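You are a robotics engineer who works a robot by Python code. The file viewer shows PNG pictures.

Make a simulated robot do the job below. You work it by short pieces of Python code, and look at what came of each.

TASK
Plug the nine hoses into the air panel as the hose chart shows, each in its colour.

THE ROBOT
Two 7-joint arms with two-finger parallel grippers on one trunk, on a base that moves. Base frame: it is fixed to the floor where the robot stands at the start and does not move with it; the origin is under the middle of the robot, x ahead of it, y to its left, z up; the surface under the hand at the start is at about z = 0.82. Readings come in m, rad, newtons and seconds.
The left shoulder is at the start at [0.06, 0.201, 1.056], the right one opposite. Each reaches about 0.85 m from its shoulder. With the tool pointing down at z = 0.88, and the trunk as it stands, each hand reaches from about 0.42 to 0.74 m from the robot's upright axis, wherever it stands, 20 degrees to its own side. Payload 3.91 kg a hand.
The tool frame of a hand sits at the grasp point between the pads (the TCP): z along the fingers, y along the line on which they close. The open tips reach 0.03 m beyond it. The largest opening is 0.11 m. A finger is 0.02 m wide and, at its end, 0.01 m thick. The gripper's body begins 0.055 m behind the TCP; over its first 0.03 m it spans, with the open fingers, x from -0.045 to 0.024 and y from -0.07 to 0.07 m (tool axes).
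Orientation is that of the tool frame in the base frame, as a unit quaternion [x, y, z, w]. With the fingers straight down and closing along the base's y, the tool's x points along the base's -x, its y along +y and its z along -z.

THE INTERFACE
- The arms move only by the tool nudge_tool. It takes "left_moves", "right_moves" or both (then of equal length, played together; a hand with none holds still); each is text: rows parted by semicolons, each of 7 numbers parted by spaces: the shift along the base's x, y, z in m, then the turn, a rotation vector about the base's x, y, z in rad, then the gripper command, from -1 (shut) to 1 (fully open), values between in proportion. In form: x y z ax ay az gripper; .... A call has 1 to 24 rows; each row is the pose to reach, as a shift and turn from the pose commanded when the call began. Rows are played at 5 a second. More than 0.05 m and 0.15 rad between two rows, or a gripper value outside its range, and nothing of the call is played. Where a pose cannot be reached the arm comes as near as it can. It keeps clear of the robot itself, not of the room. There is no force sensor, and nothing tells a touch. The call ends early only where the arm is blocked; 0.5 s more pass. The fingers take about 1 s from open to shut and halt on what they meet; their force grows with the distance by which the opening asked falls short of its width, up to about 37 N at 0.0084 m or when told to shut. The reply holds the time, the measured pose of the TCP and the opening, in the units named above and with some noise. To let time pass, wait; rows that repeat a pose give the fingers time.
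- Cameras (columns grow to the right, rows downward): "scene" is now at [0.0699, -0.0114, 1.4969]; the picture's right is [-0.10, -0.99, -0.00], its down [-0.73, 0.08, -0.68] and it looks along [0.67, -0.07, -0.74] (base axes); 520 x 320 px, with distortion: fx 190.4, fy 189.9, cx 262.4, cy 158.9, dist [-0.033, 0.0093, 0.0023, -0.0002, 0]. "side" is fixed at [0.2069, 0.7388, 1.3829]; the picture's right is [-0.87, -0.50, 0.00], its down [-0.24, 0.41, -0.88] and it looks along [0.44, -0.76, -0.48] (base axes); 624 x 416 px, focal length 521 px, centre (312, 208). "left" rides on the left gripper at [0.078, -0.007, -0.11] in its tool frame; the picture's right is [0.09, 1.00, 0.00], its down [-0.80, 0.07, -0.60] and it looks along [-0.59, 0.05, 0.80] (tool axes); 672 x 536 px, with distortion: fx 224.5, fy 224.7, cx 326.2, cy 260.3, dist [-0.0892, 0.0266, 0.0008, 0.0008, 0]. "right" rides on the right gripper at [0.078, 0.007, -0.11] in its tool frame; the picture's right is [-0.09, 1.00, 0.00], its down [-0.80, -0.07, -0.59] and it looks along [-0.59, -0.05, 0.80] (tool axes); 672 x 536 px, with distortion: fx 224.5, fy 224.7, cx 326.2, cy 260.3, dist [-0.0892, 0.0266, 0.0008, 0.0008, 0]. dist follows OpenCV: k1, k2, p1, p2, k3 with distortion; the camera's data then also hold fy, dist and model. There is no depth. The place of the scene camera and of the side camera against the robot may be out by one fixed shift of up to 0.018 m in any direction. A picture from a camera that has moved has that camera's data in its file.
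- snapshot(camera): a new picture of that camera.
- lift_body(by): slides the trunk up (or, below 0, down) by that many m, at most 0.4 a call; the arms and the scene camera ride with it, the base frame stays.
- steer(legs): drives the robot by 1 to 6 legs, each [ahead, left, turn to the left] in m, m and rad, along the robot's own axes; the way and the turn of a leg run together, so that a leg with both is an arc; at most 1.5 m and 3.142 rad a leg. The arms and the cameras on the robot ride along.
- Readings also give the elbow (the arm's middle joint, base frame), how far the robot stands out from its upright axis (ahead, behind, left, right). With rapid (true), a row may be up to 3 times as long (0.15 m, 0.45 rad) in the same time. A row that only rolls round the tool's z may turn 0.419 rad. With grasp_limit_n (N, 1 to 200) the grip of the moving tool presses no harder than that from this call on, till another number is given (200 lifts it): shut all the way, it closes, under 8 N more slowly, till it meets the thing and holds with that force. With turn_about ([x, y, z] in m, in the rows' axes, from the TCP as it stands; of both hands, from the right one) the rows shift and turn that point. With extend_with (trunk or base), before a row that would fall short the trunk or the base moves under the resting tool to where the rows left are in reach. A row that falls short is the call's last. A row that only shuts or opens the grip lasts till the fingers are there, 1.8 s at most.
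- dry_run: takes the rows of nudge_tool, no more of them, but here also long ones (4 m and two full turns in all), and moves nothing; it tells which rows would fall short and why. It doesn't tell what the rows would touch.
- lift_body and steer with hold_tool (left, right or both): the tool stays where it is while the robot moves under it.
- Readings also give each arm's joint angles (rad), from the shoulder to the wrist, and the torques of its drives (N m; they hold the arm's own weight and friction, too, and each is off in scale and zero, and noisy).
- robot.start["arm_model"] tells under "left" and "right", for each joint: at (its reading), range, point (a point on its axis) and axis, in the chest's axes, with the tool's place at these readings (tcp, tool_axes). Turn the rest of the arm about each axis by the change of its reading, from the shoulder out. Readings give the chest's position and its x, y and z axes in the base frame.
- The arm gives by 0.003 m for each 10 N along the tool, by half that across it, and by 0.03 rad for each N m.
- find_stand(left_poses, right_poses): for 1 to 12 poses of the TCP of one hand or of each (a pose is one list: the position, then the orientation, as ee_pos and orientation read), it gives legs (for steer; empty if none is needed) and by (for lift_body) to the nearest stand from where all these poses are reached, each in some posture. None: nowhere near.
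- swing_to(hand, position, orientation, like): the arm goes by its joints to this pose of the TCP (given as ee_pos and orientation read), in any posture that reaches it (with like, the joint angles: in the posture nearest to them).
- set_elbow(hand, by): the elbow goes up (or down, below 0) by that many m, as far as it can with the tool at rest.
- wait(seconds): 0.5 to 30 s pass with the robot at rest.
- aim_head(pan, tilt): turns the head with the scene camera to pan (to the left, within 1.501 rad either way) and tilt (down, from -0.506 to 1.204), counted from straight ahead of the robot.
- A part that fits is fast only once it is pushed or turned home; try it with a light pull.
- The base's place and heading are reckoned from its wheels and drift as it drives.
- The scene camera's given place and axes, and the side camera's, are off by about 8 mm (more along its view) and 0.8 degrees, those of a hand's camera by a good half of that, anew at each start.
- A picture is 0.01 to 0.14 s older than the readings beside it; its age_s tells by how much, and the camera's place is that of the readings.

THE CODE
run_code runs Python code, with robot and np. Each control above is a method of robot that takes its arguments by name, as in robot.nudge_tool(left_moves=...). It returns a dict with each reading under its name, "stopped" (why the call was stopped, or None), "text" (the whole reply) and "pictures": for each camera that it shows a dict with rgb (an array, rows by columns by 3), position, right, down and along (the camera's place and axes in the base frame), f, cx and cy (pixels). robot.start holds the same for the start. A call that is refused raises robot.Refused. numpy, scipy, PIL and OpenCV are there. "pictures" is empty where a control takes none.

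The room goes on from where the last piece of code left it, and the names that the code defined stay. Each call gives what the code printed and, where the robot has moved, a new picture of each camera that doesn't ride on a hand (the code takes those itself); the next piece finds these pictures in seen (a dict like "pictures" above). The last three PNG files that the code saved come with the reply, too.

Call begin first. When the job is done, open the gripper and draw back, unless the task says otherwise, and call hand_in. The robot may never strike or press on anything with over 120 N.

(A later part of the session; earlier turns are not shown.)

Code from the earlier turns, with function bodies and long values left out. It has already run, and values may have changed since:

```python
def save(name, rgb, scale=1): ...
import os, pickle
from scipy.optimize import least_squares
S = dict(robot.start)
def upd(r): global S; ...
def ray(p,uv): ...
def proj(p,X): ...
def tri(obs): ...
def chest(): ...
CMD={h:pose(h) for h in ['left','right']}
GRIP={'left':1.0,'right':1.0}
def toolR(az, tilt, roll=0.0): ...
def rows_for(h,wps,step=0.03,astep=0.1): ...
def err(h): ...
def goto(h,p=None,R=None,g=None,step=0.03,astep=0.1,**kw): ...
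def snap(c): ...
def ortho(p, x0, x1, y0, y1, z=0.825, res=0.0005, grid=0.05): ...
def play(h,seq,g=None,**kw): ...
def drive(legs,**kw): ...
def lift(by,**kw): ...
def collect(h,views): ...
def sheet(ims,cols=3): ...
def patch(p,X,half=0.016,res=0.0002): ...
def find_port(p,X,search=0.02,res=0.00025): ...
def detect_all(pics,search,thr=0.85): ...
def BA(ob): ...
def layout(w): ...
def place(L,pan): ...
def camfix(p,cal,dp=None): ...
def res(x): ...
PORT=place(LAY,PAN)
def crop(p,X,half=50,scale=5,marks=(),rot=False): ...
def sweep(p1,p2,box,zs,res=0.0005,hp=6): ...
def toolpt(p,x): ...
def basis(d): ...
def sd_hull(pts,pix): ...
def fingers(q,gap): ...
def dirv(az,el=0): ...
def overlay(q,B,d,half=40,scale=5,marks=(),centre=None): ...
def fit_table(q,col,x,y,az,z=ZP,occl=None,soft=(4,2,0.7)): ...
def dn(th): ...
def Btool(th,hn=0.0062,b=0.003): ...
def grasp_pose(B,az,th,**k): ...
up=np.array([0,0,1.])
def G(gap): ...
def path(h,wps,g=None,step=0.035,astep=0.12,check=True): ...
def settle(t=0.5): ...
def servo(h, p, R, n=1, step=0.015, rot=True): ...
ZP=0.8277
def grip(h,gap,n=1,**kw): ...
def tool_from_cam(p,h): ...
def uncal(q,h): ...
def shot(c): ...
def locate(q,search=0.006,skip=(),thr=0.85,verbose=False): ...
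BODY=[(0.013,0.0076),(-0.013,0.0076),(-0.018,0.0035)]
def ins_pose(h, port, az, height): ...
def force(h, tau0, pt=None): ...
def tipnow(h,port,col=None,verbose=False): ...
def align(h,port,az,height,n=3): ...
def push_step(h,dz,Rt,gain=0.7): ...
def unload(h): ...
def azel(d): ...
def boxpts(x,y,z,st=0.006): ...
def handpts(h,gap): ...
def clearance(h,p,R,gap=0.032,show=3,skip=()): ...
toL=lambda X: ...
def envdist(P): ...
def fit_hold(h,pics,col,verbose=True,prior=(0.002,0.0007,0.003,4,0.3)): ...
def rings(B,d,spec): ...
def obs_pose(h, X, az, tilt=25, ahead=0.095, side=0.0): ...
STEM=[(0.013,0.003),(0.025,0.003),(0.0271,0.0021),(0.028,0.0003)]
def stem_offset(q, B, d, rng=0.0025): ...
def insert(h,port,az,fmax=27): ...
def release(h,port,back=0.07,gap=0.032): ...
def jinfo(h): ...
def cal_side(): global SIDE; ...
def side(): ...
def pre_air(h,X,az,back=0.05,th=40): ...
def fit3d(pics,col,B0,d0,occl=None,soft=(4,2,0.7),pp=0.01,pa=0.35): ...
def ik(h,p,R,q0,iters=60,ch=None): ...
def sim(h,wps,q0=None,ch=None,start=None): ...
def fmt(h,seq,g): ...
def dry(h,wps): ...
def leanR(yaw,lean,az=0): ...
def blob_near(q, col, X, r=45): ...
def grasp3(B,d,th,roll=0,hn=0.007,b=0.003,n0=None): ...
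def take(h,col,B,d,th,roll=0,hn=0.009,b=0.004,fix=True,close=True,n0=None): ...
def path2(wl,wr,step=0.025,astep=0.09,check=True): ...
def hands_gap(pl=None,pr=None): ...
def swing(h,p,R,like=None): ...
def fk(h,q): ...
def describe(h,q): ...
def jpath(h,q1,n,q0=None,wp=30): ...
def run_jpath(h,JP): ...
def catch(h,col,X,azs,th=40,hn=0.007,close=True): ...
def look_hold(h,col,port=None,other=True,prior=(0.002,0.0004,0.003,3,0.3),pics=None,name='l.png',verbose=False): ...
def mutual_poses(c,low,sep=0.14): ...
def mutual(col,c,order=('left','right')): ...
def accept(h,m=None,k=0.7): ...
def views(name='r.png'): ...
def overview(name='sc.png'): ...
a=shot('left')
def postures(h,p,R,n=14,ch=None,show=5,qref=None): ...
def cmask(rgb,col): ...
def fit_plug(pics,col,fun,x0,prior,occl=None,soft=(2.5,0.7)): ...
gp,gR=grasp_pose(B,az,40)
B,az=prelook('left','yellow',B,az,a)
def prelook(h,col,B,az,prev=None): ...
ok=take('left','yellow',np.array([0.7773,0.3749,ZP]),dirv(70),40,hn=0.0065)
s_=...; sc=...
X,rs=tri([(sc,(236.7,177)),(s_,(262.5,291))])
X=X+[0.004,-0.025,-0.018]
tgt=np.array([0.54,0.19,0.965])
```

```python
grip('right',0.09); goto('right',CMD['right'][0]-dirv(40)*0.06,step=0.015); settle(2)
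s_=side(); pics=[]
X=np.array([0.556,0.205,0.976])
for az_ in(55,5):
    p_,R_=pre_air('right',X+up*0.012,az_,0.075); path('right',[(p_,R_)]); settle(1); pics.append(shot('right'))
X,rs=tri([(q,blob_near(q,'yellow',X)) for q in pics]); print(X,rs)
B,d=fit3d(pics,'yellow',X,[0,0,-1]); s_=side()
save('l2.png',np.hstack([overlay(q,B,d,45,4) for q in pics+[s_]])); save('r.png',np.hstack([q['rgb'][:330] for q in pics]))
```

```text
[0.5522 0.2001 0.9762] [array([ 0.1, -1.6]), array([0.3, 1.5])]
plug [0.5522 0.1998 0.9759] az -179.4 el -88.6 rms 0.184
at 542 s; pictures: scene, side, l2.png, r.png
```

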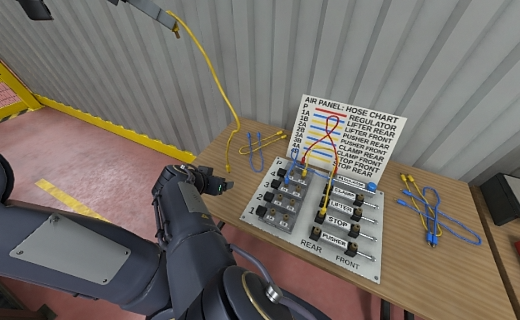

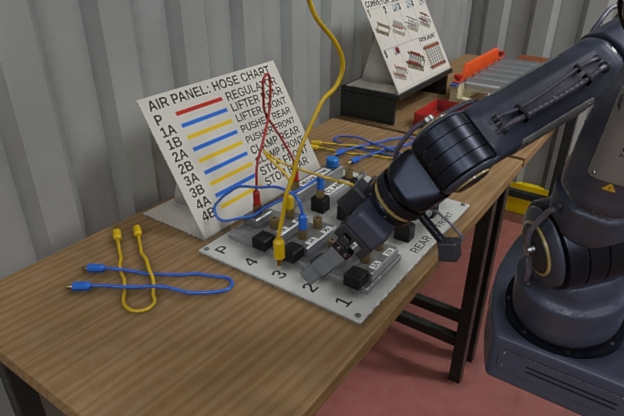

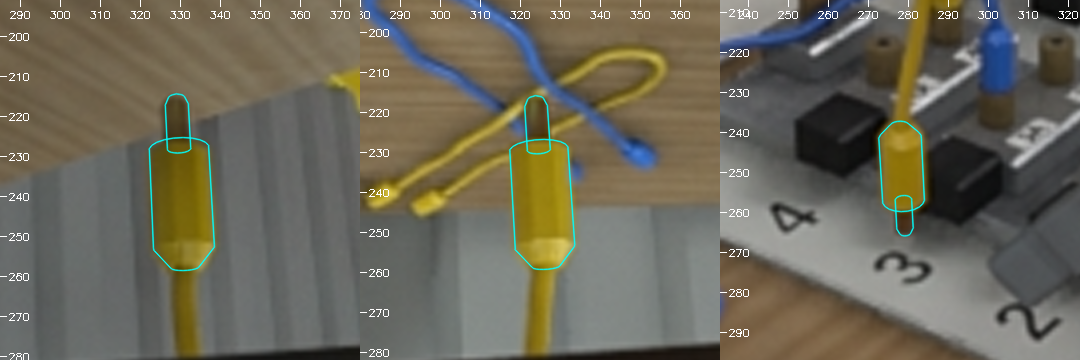

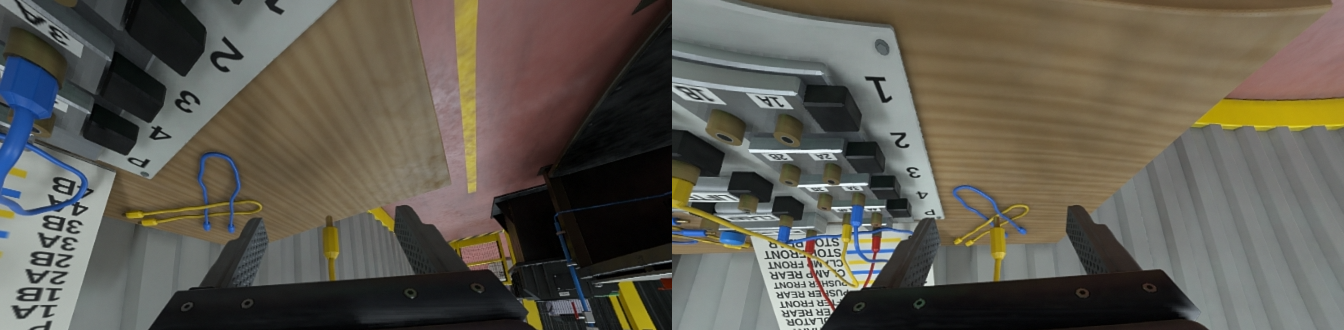

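```python
n0=-dirv(100); gp,gR=grasp3(B,d,42,0,0.007,0.004,n0)
print(clearance('right',gp+n0*0.05,gR,0.04))
if path('right',[pre_air('right',X+up*0.012,55,0.08),(gp+n0*0.07+up*0.01,gR),(gp+n0*0.035,gR)]):
    grip('right',0.04); q=shot('right'); B,d=fit3d(pics+[q],'yellow',B,d,occl=[[],[],fingers(q,q['gap'])],soft=(1.5,0.7))
    print(take('right','yellow',B,d,42,hn=0.007,n0=n0))
```

```text
[(89.3, 'camera', '3A'), (120.1, 'camera', '2A'), (125.5, 'camera', '2B')]
plug [0.5511 0.1993 0.9766] az -150.7 el -84.8 rms 0.252
last fix y,d mm [-0.2 -0.4] yaw -7.1 rms 0.18
gap 0.0141 F [-1.1 -0.1  0.4]
hold change n,y,d (mm) [-0.03 -0.    2.21] pitch,yaw [-0. -0.] rms 0.239
True
at 551 s; pictures: scene, side, l.png
```

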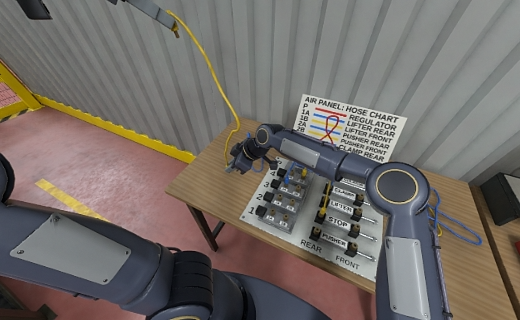

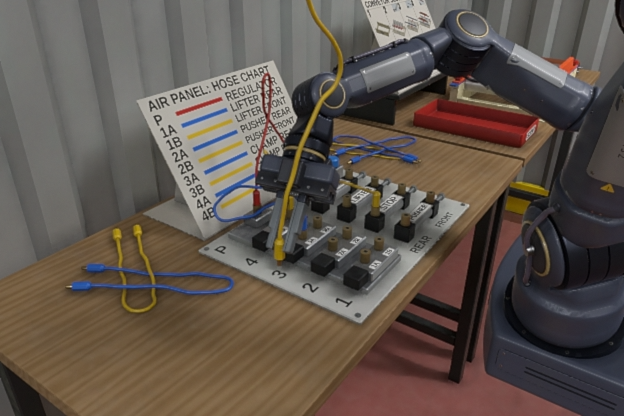

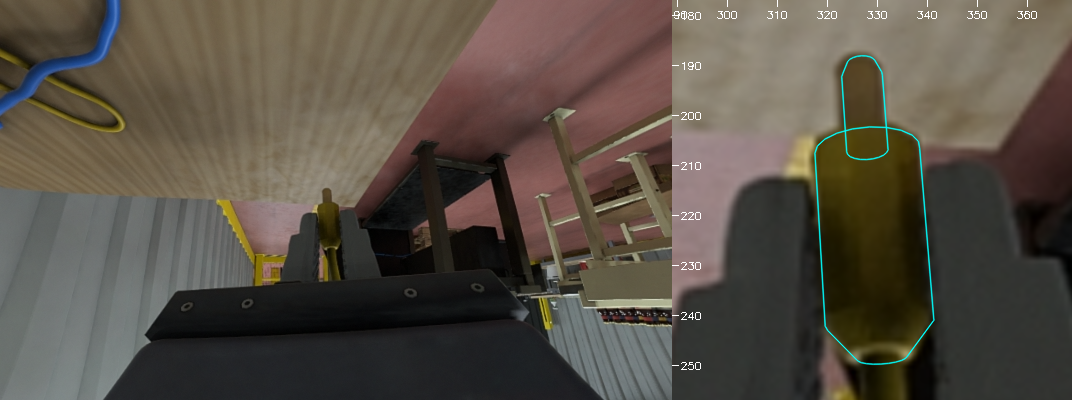

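```python
path2([([0.49,0.2,1.36],toolR(-40,45)),([0.48,0.13,1.24],toolR(-45,42))],[([0.52,0.10,1.08],toolR(70,40)),([0.51,-0.12,1.12],toolR(42,40))])
c=np.array([0.53,-0.09,1.03]); mutual('yellow',c); upd(robot.aim_head(pan=0,tilt=0.95)); jinfo('left'); views('sc.png')
```

```text
hold change n,y,d (mm) [ 0.58 -0.34 -0.63] pitch,yaw [-2.4  0.1] rms 0.294
left stem offsets (n,y) own/other mm [[0.04, 0.8], [0.55, -0.23]]
hold change n,y,d (mm) [ 2.97  0.33 -0.92] pitch,yaw [-1. -0.] rms 0.255
right stem offsets (n,y) own/other mm [[0.01, -0.3], [-0.56, -0.21]]
left q [-0.859, -0.143, -0.565, 2.072, -0.099, 0.675, -0.503] elbow [0.1639, 0.2424, 1.3593]
at 562 s; pictures: scene, side, l.png, r.png, sc.png
```

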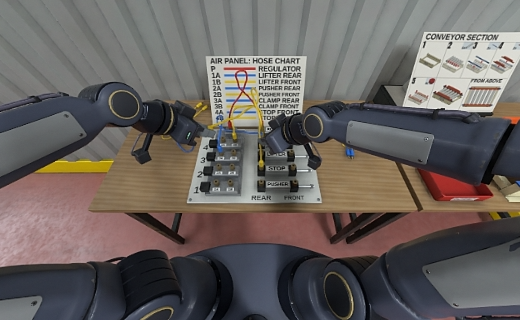

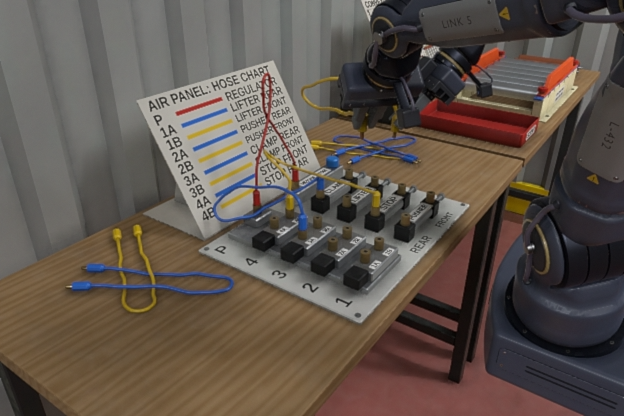

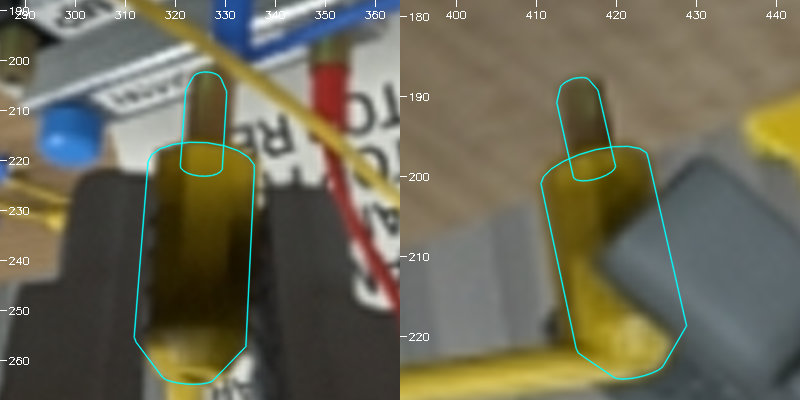

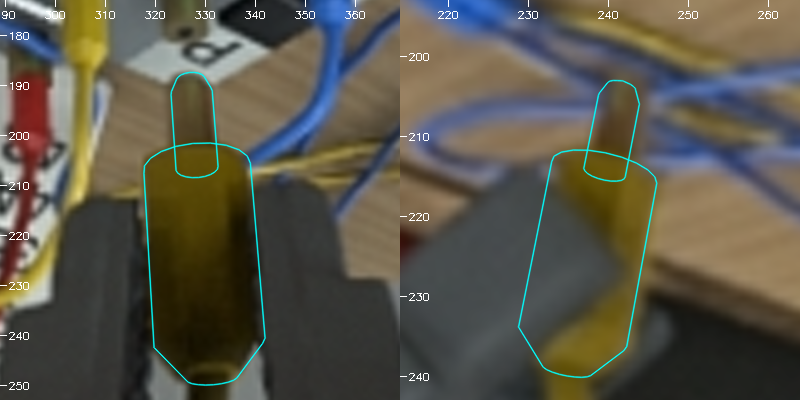

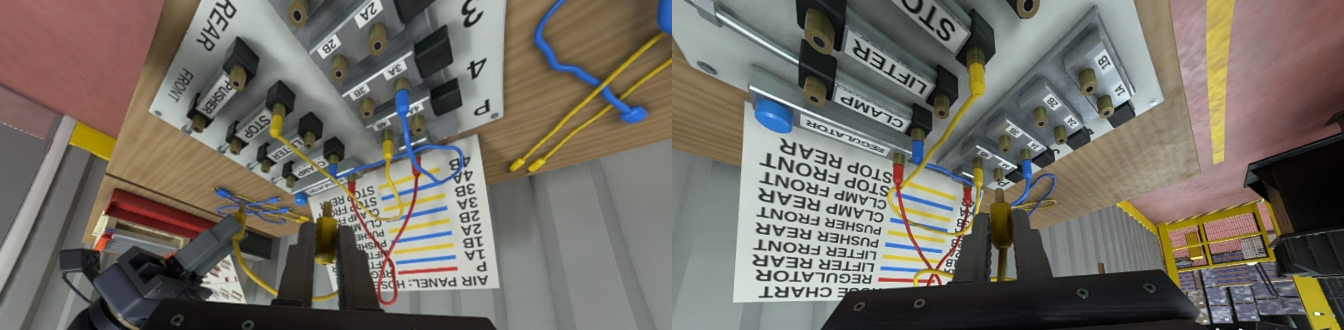

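```python
accept('left'); accept('right')
wl=[ins_pose('left','3B',-15,0.10),ins_pose('left','3B',-15,0.025)]
wr=[ins_pose('right','CLAMP_F',30,0.10),ins_pose('right','CLAMP_F',30,0.04)]
print([hands_gap(a_,b_) for a_,b_ in zip(wl,wr)],clearance('left',*ins_pose('left','3B',-15,-0.015),0.032,4,skip=['3B']),clearance('right',*ins_pose('right','CLAMP_F',30,-0.015),0.032,4,skip=['CLAMP_F']))
path2(wl,wr); settle(); views()
```

```text
[np.float64(0.12486339765888986), np.float64(0.12570732515442956)] [(7.4, 'finger', '3A'), (24.4, 'finger', 'valves'), (40.8, 'finger', '2B'), (47.8, 'finger', '2A')] [(23.6, 'finger', 'cyl'), (31.0, 'finger', 'regulator'), (33.6, 'finger', 'LIFTER_F'), (58.9, 'finger', 'plate')]
at 566 s; pictures: scene, side, r.png
```

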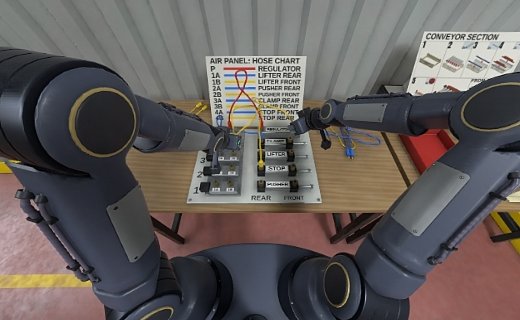

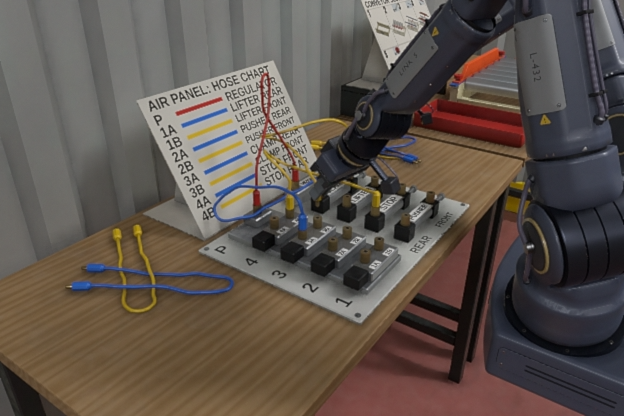

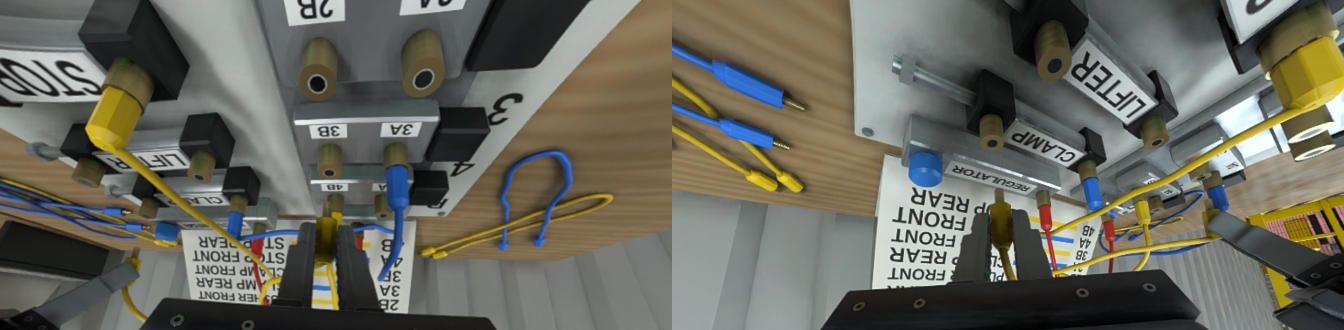

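```python
ok=insert('left','3B',-8) and release('left','3B',back=0.06,gap=0.028)
os.replace('r.png','r1.png')
if ok:
    path('left',[(CMD['left'][0]+[-0.05,0.02,0.08],CMD['left'][1]),([0.5,0.2,1.10],toolR(-20,20))])
    if insert('right','CLAMP_F',30) and release('right','CLAMP_F',back=0.07):
        path('right',[([0.52,-0.42,1.1],toolR(10,20))]); settle(); overview()
```

```text
tip error mm [ 0.89 -0.2   0.96] 5 ports
tip error mm [-1.15  0.43 -0.3 ] 3 ports
tip error mm [-0.21 -0.15  0.16] 5 ports
-0.1,-0.0,-2.0/-1N 0.9,-0.5,-3.8/-2N 0.8,-0.5,-5.2/1N 0.8,-0.4,-7.3/2N 0.9,-0.5,-8.7/1N 0.8,-0.5,-9.8/5N 0.8,-0.5,-10.6/10N 0.6,-0.5,-14.6/6N 0.5,-0.4,-14.6/12N 0.6,-0.6,-14.8/19N | ports 3 gap 0.0137 ok True
pull 5.1 N: depth -14.6 -> -14.6
tip error mm [-1.24  2.45  0.34] 3 ports
tip error mm [0.35 0.15 0.32] 3 ports
-0.1,-0.2,-1.3/1N -0.5,-0.3,-3.1/2N -0.2,0.1,-4.5/3N -0.3,-0.1,-5.0/6N -0.3,-0.0,-8.5/3N -0.3,-0.1,-9.2/10N -0.1,0.1,-10.7/12N -0.3,-0.2,-13.6/11N -0.2,0.0,-15.2/14N -0.1,0.1,-15.1/19N | ports 2 gap 0.014 ok True
pull 7.4 N: depth -15.0 -> -14.9
at 597 s; pictures: scene, side, l.png, r.png, sc.png
```

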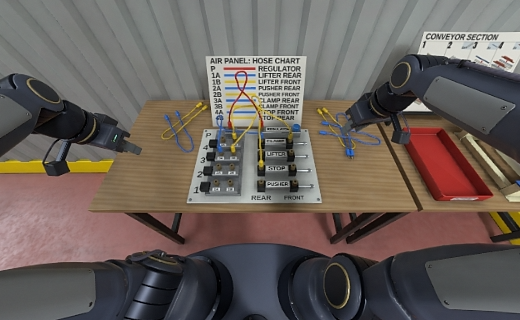

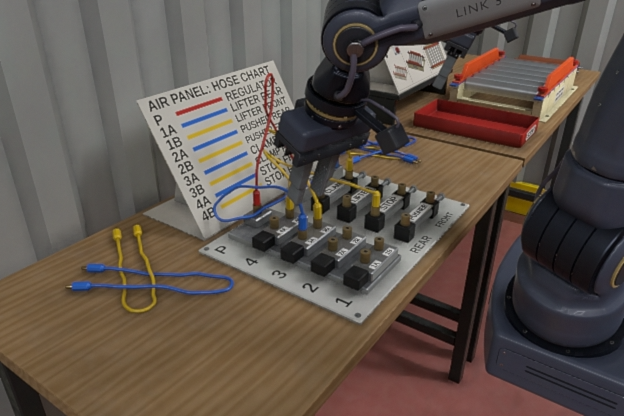

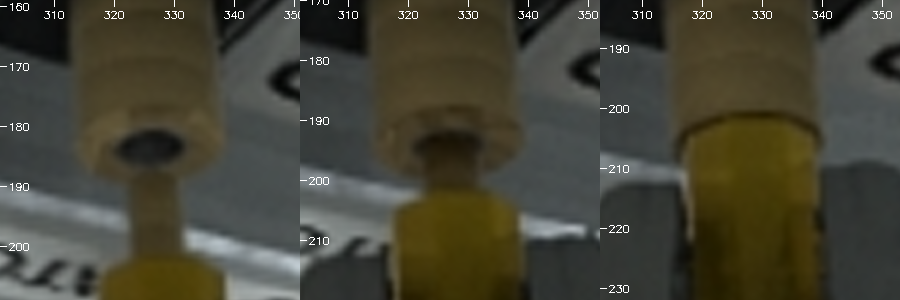

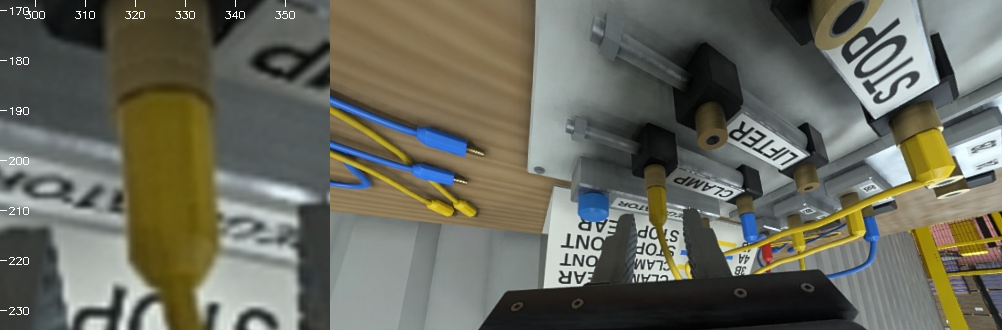

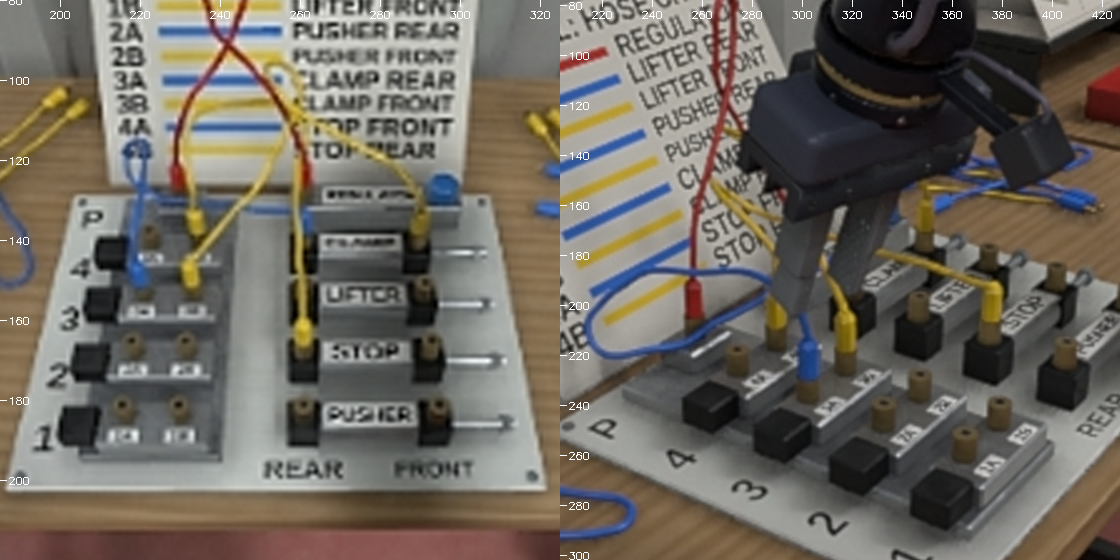

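```python
path('left',[([0.7,0.26,1.03],toolR(0,15)),([0.88,0.25,0.96],toolR(10,32))],g=1.0); settle(); a=shot('left'); jinfo('left')
B,az=fit_table(a,'blue',0.915,0.285,25); save('l.png',overlay(a,B,dirv(az),50,4))
gp,gR=grasp_pose(B,az,40); Q=postures('left',gp+up*0.04,gR)
```

```text
left q [-0.038, 1.152, -1.026, 0.702, 0.777, 0.862, -0.342] elbow [0.4947, 0.1032, 1.1888]
plug 0.9123 0.2839 az 30.2  rms 0.119
cost 0.17 [ 0.27  1.11  0.01  0.89 -1.39  0.48 -1.85] elbow [0.48 0.19 1.17]
cost 1.37 [-0.16  1.51 -1.51  0.89  1.37  0.47  2.95] elbow [0.51 0.02 1.09]
cost 1.86 [ 0.07  1.16 -0.49  0.89  2.41 -0.3   1.03] elbow [0.5  0.13 1.18]
cost 1.91 [-0.11  1.34 -1.1   0.89 -2.42 -0.29  0.08] elbow [0.51 0.06 1.14]
at 601 s; pictures: scene, side, l.png
```

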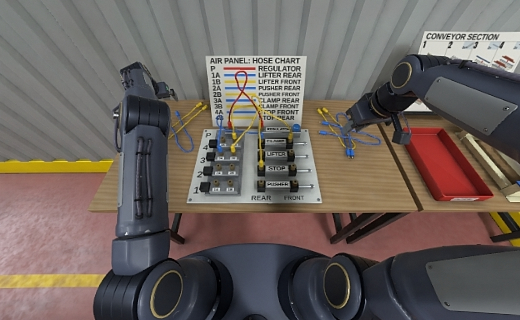

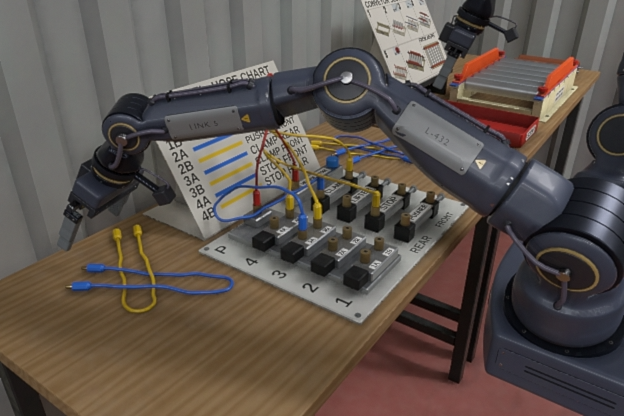

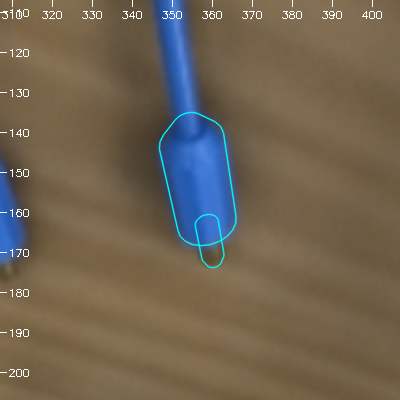

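```python
def jmove(h,p,R,qref,n=None,show=False,wp=30):
    q1,e,m=ik(h,p,R,qref)
    if e>0.002: print('no ik',e); return False
    q0=np.array(S[h+'_joint angles']); n=n or max(2,int(np.ceil(np.abs(q1-q0).max()/0.5)))
    JP=jpath(h,q1,n,wp=wp); cl=min(clearance(h,*fk(h,q),0.11*(GRIP[h]+1)/2,1)[0] for q in JP)
    if show:
        for q in JP: describe(h,q)
    print('jmove',n,'steps, least clearance',cl)
    if cl[0]<25: return False
    return run_jpath(h,JP) and goto(h,p,R)
path('left',[([0.82,0.28,1.03],toolR(10,32))],g=G(0.034))
if jmove('left',gp+up*0.13-dirv(az)*0.04,gR,Q[0]):
    path('left',[(gp+up*0.035,gR)]); jinfo('left'); B,az=prelook('left','blue',B,az,a)
```

```text
jmove 5 steps, least clearance (117.9, 'body', 'chart')
left q [0.25, 1.126, -0.049, 0.885, -1.346, 0.447, -1.843] elbow [0.4868, 0.185, 1.1682]
plug 0.9112 0.2846 az 30.3  rms 0.226
plug [0.9099 0.2836 0.8323] az 29.6 el -4.5 rms 0.172
at 611 s; pictures: scene, side, l.png
```

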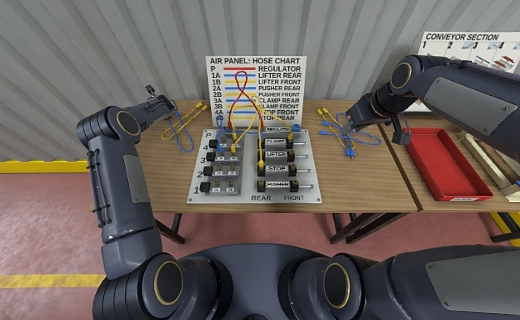

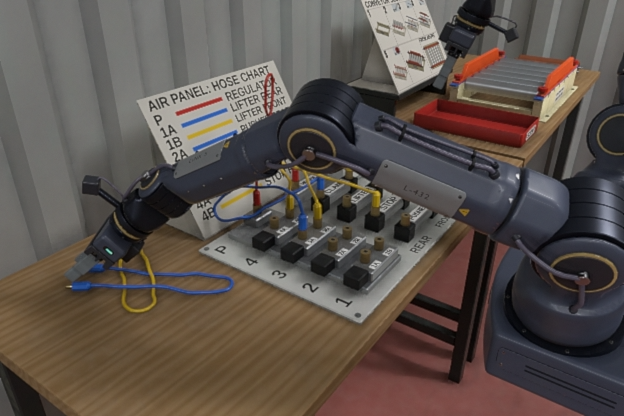

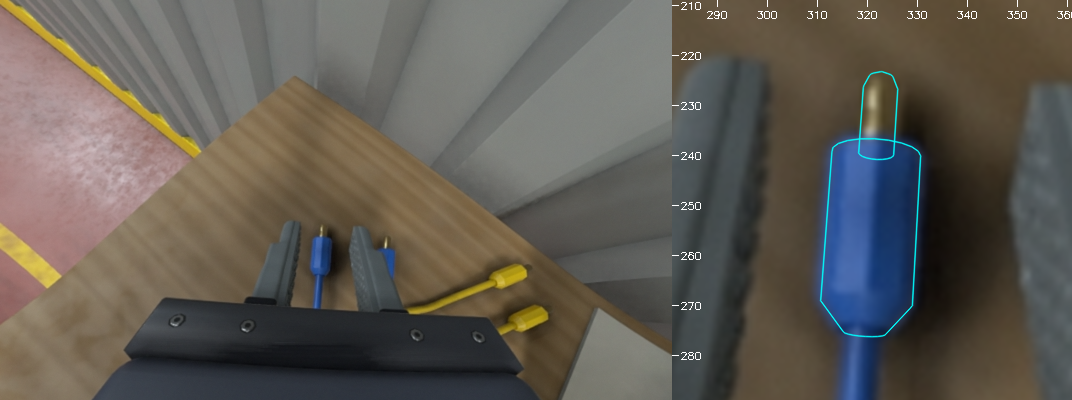

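```python
ok=take('left','blue',np.array([0.9107,0.2842,0.8295]),dirv(30,-2),40,hn=0.008); print(ok)
if ok:
    goto('left',CMD['left'][0]+up*0.06,step=0.02); ims=[]
    wp=[([0.84,0.27,1.03],toolR(30,45,180)),([0.76,0.26,1.18],toolR(35,42,180)),([0.72,0.27,1.28],leanR(-120,40,15))]
    sim('left',wp)
    for w in wp:
        if not path('left',[w],step=0.018): break
        settle(); ims.append(crop(side(),[170,250],110,2))
    save('r.png',np.hstack(ims)); jinfo('left')
```

```text
last fix y,d mm [0.1 1. ] yaw -0.9 rms 0.14
gap 0.0143 F [-0.3 -0.2  0.4]
hold change n,y,d (mm) [ 0.04 -0.03 -1.03] pitch,yaw [ 0. -0.] rms 0.127
True
[ 0.28  0.75  0.17  1.1  -1.15  0.69 -2.16] err 0.0001 margin 0.84
[ 0.21  0.45  0.25  1.14 -0.99  1.04 -2.28] err 0.0000 margin 0.72
[ 0.3   0.31  0.34  0.96 -0.63  1.18 -2.13] err 0.0001 margin 0.83
left q [0.281, 0.312, 0.302, 0.953, -0.611, 1.178, -2.138] elbow [0.2948, 0.2208, 1.3479]
at 625 s; pictures: scene, side, l.png, r.png
```

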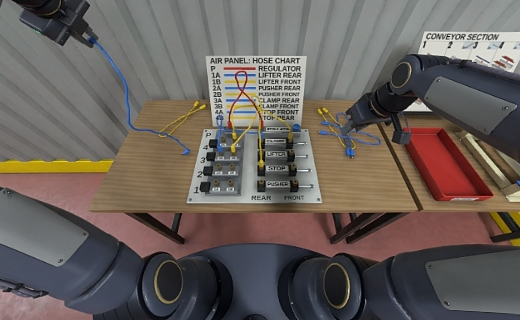

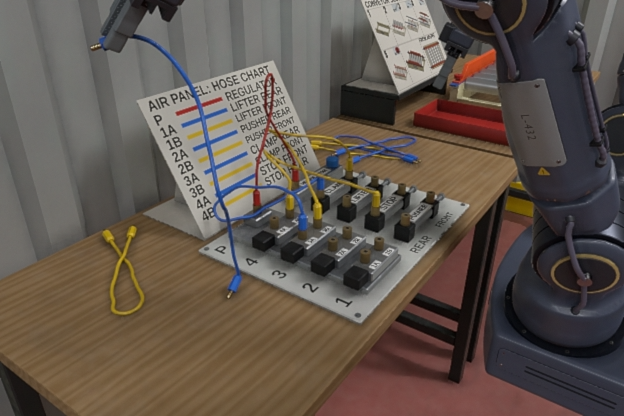

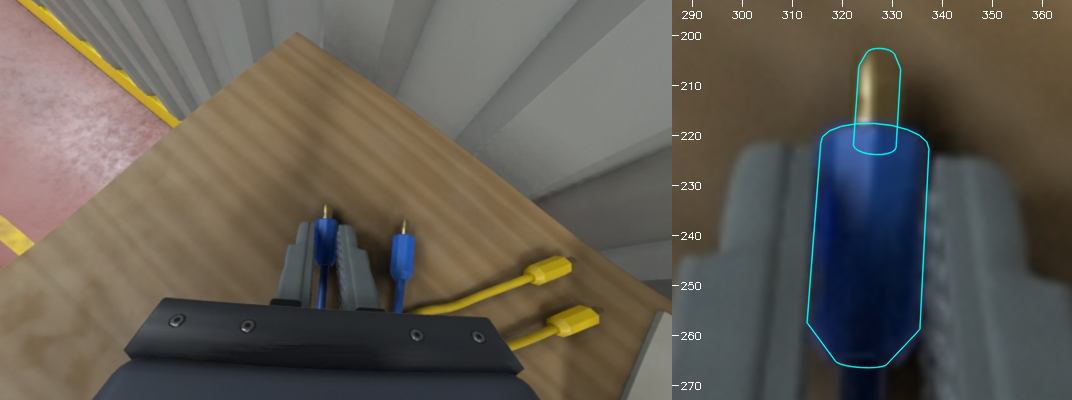

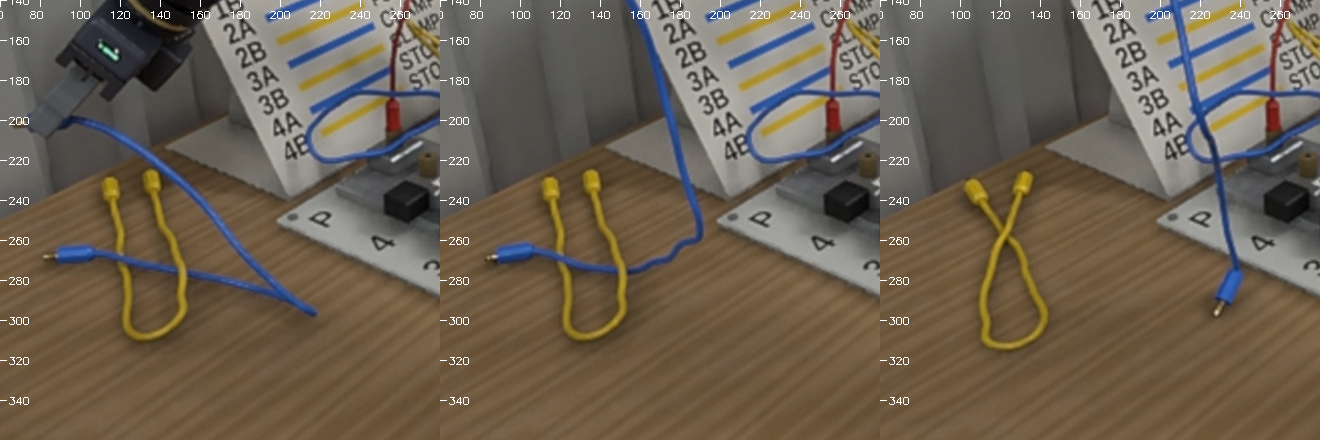

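```python
wp=[([0.68,0.32,1.37],leanR(-120,45,15)),([0.60,0.31,1.37],leanR(-85,38,0)),([0.52,0.27,1.37],toolR(-40,45))]
sim('left',wp); path('left',wp,step=0.018,astep=0.07); settle(2); jinfo('left')
upd(robot.aim_head(pan=0.45,tilt=0.8)); sc=shot('scene'); s_=side(); save('sc.png',sc['rgb'],2)
```

```text
[ 0.33  0.27  0.32  0.69 -0.55  1.33 -2.32] err 0.0001 margin 0.66
[ 0.45  0.1   0.28  0.81 -0.23  1.49 -1.78] err 0.0000 margin 0.51
[ 0.66 -0.04  0.14  0.95  0.43  1.72 -1.07] err 0.0000 margin 0.28
left q [0.627, -0.037, 0.103, 0.937, 0.433, 1.737, -1.072] elbow [0.1825, 0.1998, 1.3757]
at 640 s; pictures: scene, side, sc.png
```

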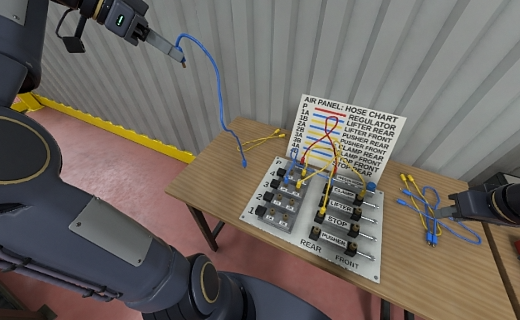

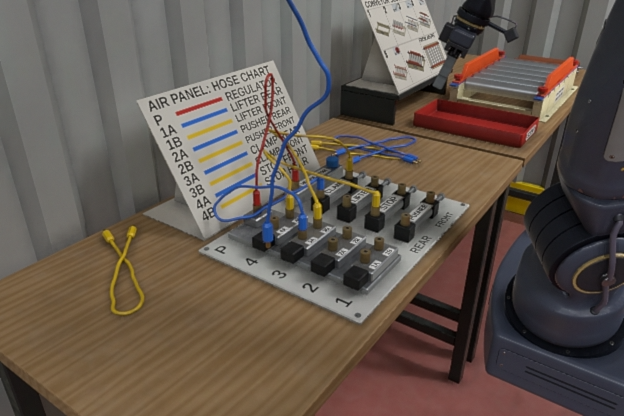

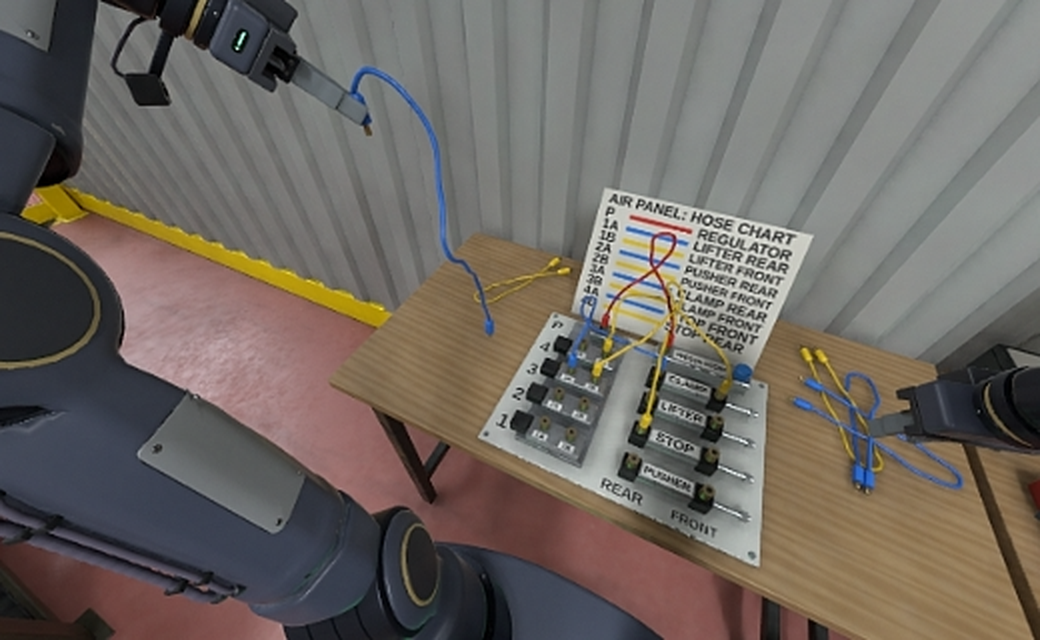

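```python
X,rs=tri([(sc,(244.7,163)),(s_,(268,233))]); print(X,rs)
X2,rs=tri([(sc,(223.5,127)),(s_,(329,88))]); print(X2,X2-X,rs)
X3,rs=tri([(sc,(237,139)),(s_,(282,143))]); print(X3,X3-X,rs)
```

```text
[0.595  0.1689 0.9782] [array([-0.3,  1.3]), array([-2.2, -2.4])]
[0.4969 0.1644 1.2123] [-0.0981 -0.0045  0.2341] [array([-0.2,  1.6]), array([-1.9, -2.8])]
[0.5627 0.168  1.1256] [-0.0323 -0.0009  0.1474] [array([-0. ,  0.1]), array([-0.2, -0.2])]
at 640 s; pictures: none, as the robot has not moved
```

```python
tgt=np.array([0.54,0.20,0.99])
path('left',[(CMD['left'][0]+tgt-X,CMD['left'][1])],step=0.015); settle(2); jinfo('left')
path('right',[([0.46,-0.1,1.08],toolR(50,40))])
print(catch('right','blue',tgt+[0,-0.008,0],(45,95),th=42))
```

```text
left q [0.707, -0.086, -0.037, 0.901, 0.545, 1.894, -1.185] elbow [0.1672, 0.1916, 1.3785]
[0.5457 0.194  0.9787] [array([-0.1, -0.5]), array([-0. ,  0.5])]
plug [0.5456 0.194  0.9772] az 58.3 el -88.3 rms 0.106
last fix y,d mm [-1.   0.4] yaw 0.4 rms 0.17
gap 0.0137 F [ 0.4  0.8 -0.8]
hold change n,y,d (mm) [-0.01 -0.16  1.18] pitch,yaw [-0. -0.] rms 0.088
True
at 671 s; pictures: scene, side, l2.png, l.png
```

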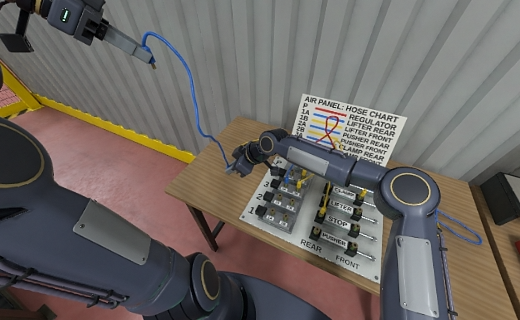

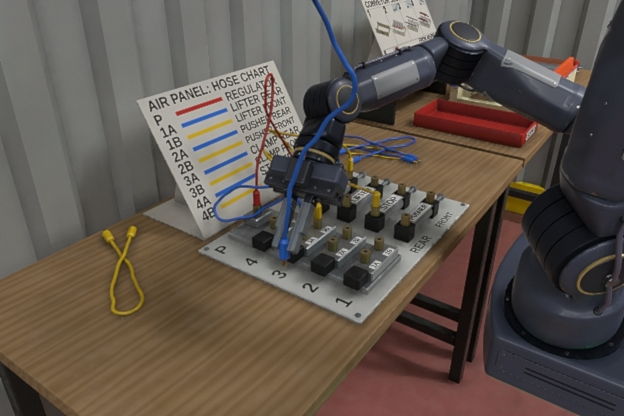

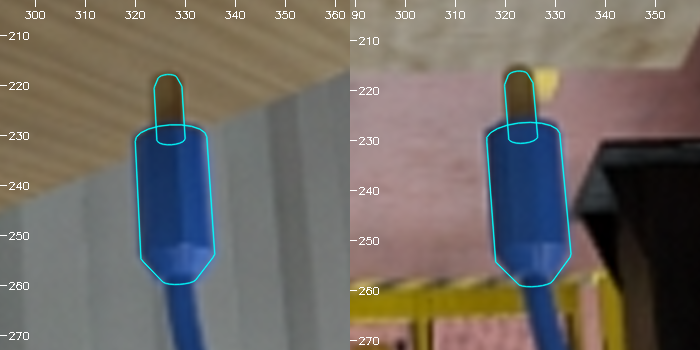

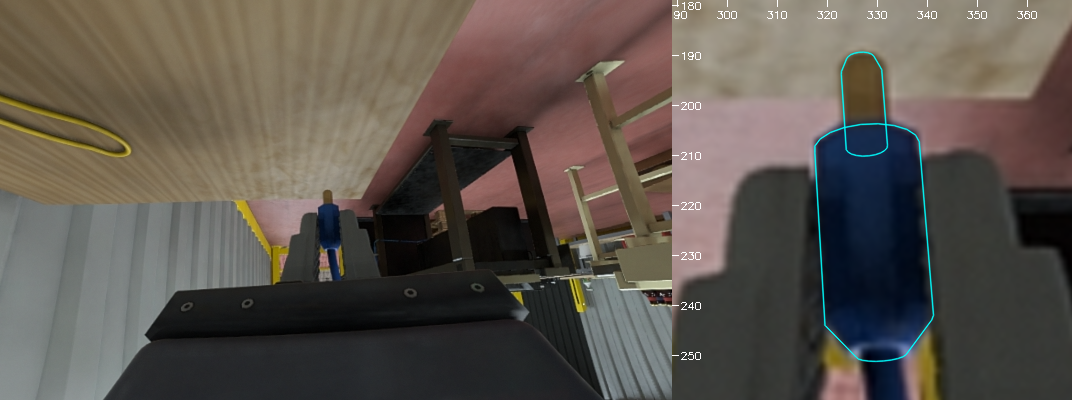

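```python
path2([([0.47,0.25,1.33],toolR(-40,45)),([0.47,0.14,1.23],toolR(-45,42))],[([0.50,0.10,1.08],toolR(70,40)),([0.50,-0.12,1.12],toolR(42,40))])
c=np.array([0.51,-0.09,1.03]); mutual('blue',c); upd(robot.aim_head(pan=0,tilt=0.95)); jinfo('left'); overview()
```

```text
hold change n,y,d (mm) [-0.15 -0.08 -0.31] pitch,yaw [-0.9 -0. ] rms 0.137
left stem offsets (n,y) own/other mm [[-0.01, -0.2], [0.46, -0.19]]
hold change n,y,d (mm) [ 1.48  0.2  -0.52] pitch,yaw [-0.8  0.1] rms 0.178
right stem offsets (n,y) own/other mm [[-0.01, 0.2], [0.0, 0.0]]
left q [0.684, -0.255, 0.785, 2.122, 0.414, 0.724, -0.956] elbow [0.1219, 0.1555, 1.3818]
at 688 s; pictures: scene, side, l.png, r.png, sc.png
```

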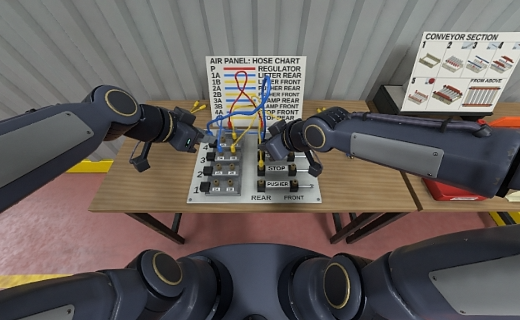

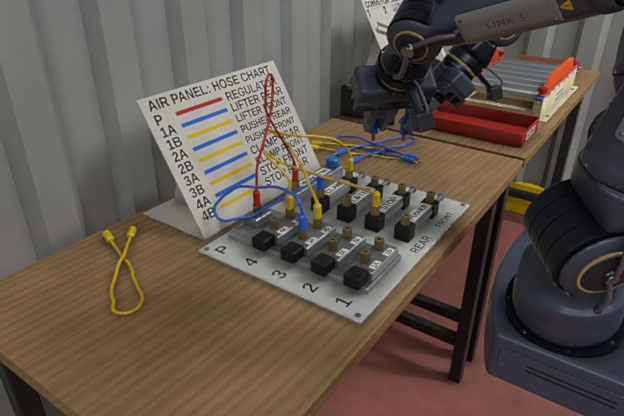

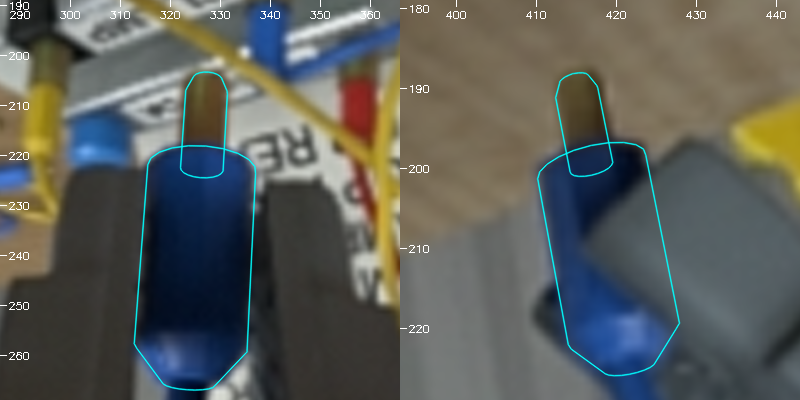

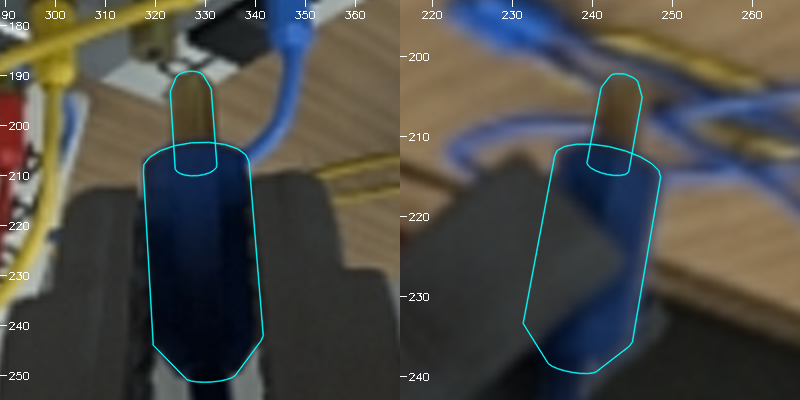

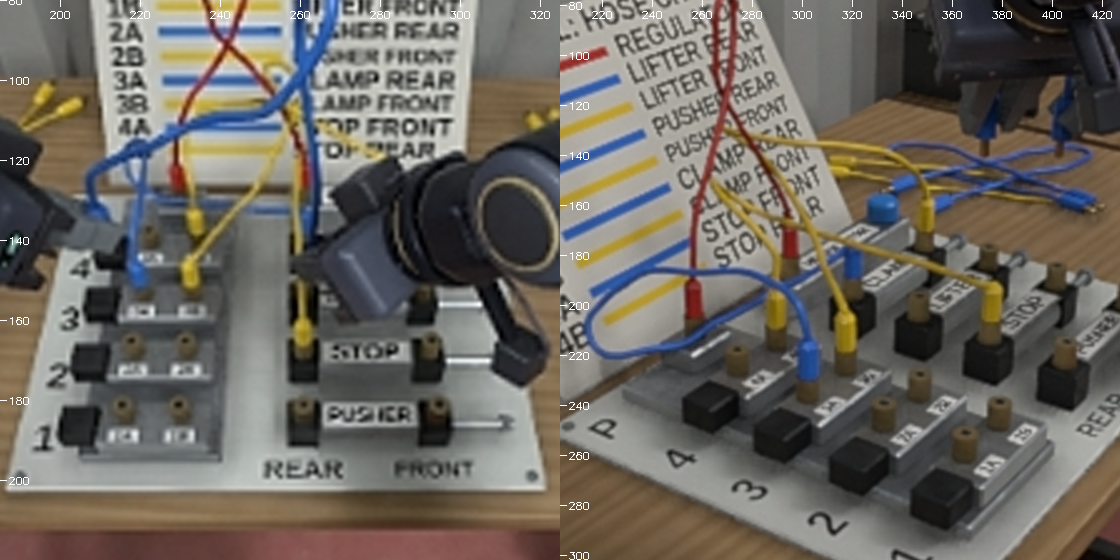

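```python
accept('left'); accept('right')
AZ=68; off=-dirv(85)*0.045
print(clearance('right',*ins_pose('right','LIFTER_R',AZ,-0.015),0.032,4,skip=['LIFTER_R']),clearance('right',*ins_pose('right',PORT['LIFTER_R']+off,AZ,0.006),0.015,3))
wl=[ins_pose('left',PORT['1A']+[0,0.0,0],-45,0.13),ins_pose('left','1A',-45,0.06)]
wr=[ins_pose('right',PORT['LIFTER_R']+off,AZ,0.12),ins_pose('right',PORT['LIFTER_R']+off,AZ,0.008)]
print([hands_gap(a_,b_) for a_,b_ in zip(wl,wr)])
path2(wl,wr,step=0.02); settle(); a=shot('right')
path('right',[ins_pose('right','LIFTER_R',AZ,0.007)],step=0.008); settle(); b=shot('right'); l=shot('left')
save('r.png',np.hstack([a['rgb'][:330],b['rgb'][:330]])); save('l.png',np.hstack([crop(q,PORT['LIFTER_R']+up*0.02,45,5) for q in (b,l)]))
```

```text
[(22.4, 'finger', 'STOP_R'), (23.0, 'finger', 'cyl'), (31.2, 'finger', 'CLAMP_R'), (38.8, 'body', 'CLAMP_F')] [(44.0, 'finger', 'cyl'), (45.5, 'finger', 'LIFTER_R'), (51.3, 'body', 'CLAMP_F')]
[np.float64(0.20354386512438483), np.float64(0.20167525635811345)]
at 695 s; pictures: scene, side, r.png, l.png
```

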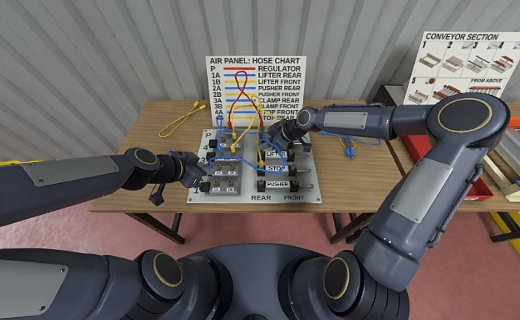

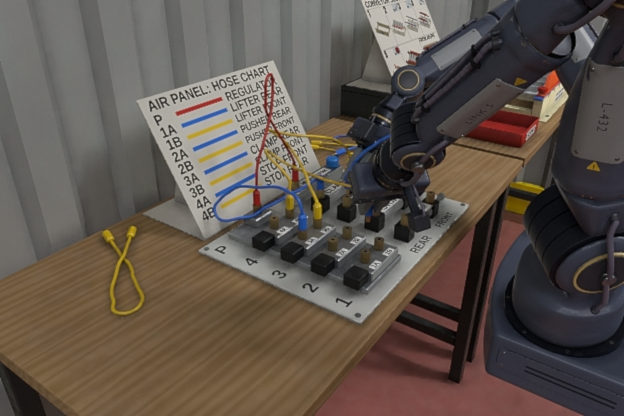

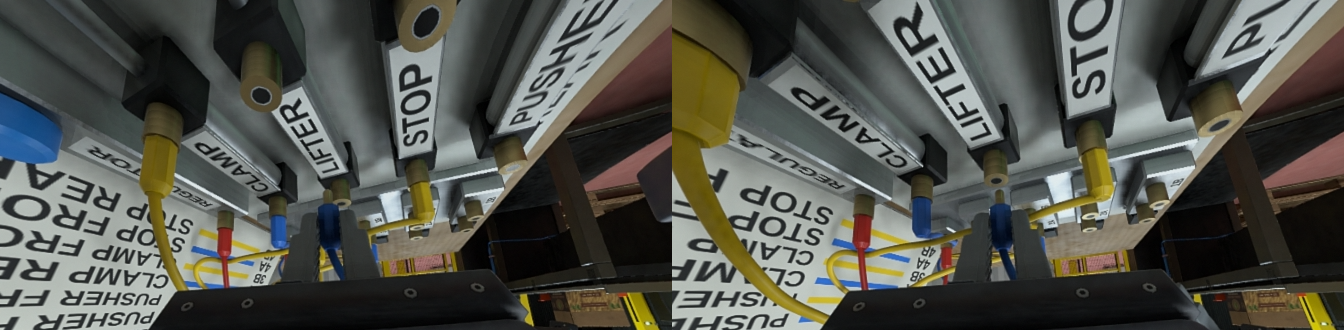

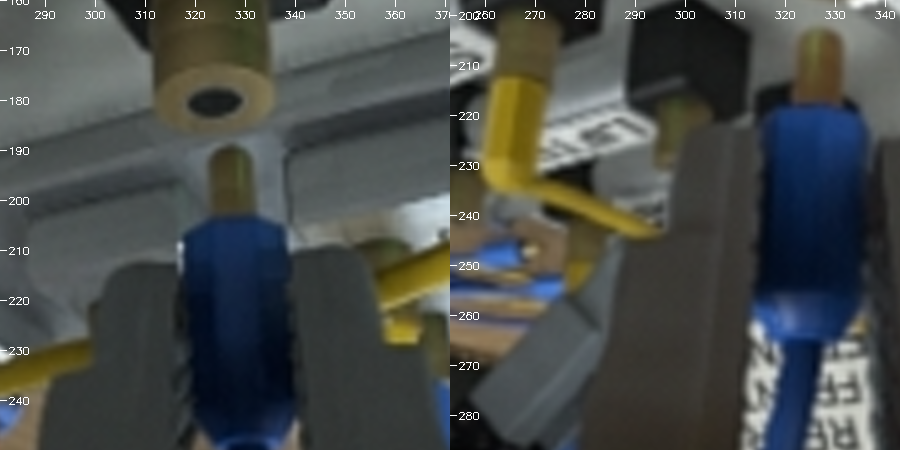

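```python
if insert('right','LIFTER_R',AZ): release('right','LIFTER_R',back=0.06); overview()
```

```text
tip error mm [-1.26  1.7   0.06] 4 ports
tip error mm [-0.25  0.41 -0.54] 6 ports
tip error mm [-0.22 -0.46  0.59] 6 ports
0.2,-0.1,-1.5/-0N 0.2,-0.5,-3.0/-1N 0.1,-0.3,-4.3/1N 0.3,-0.6,-5.4/4N 0.1,-0.3,-7.8/4N -0.1,-0.2,-9.5/7N -0.0,-0.3,-10.2/11N 0.2,-0.3,-13.0/13N 0.0,-0.0,-14.8/12N -0.1,0.0,-15.1/19N | ports 2 gap 0.0137 ok True
pull 8.7 N: depth -15.0 -> -14.9
at 707 s; pictures: scene, side, l.png, r.png, sc.png
```

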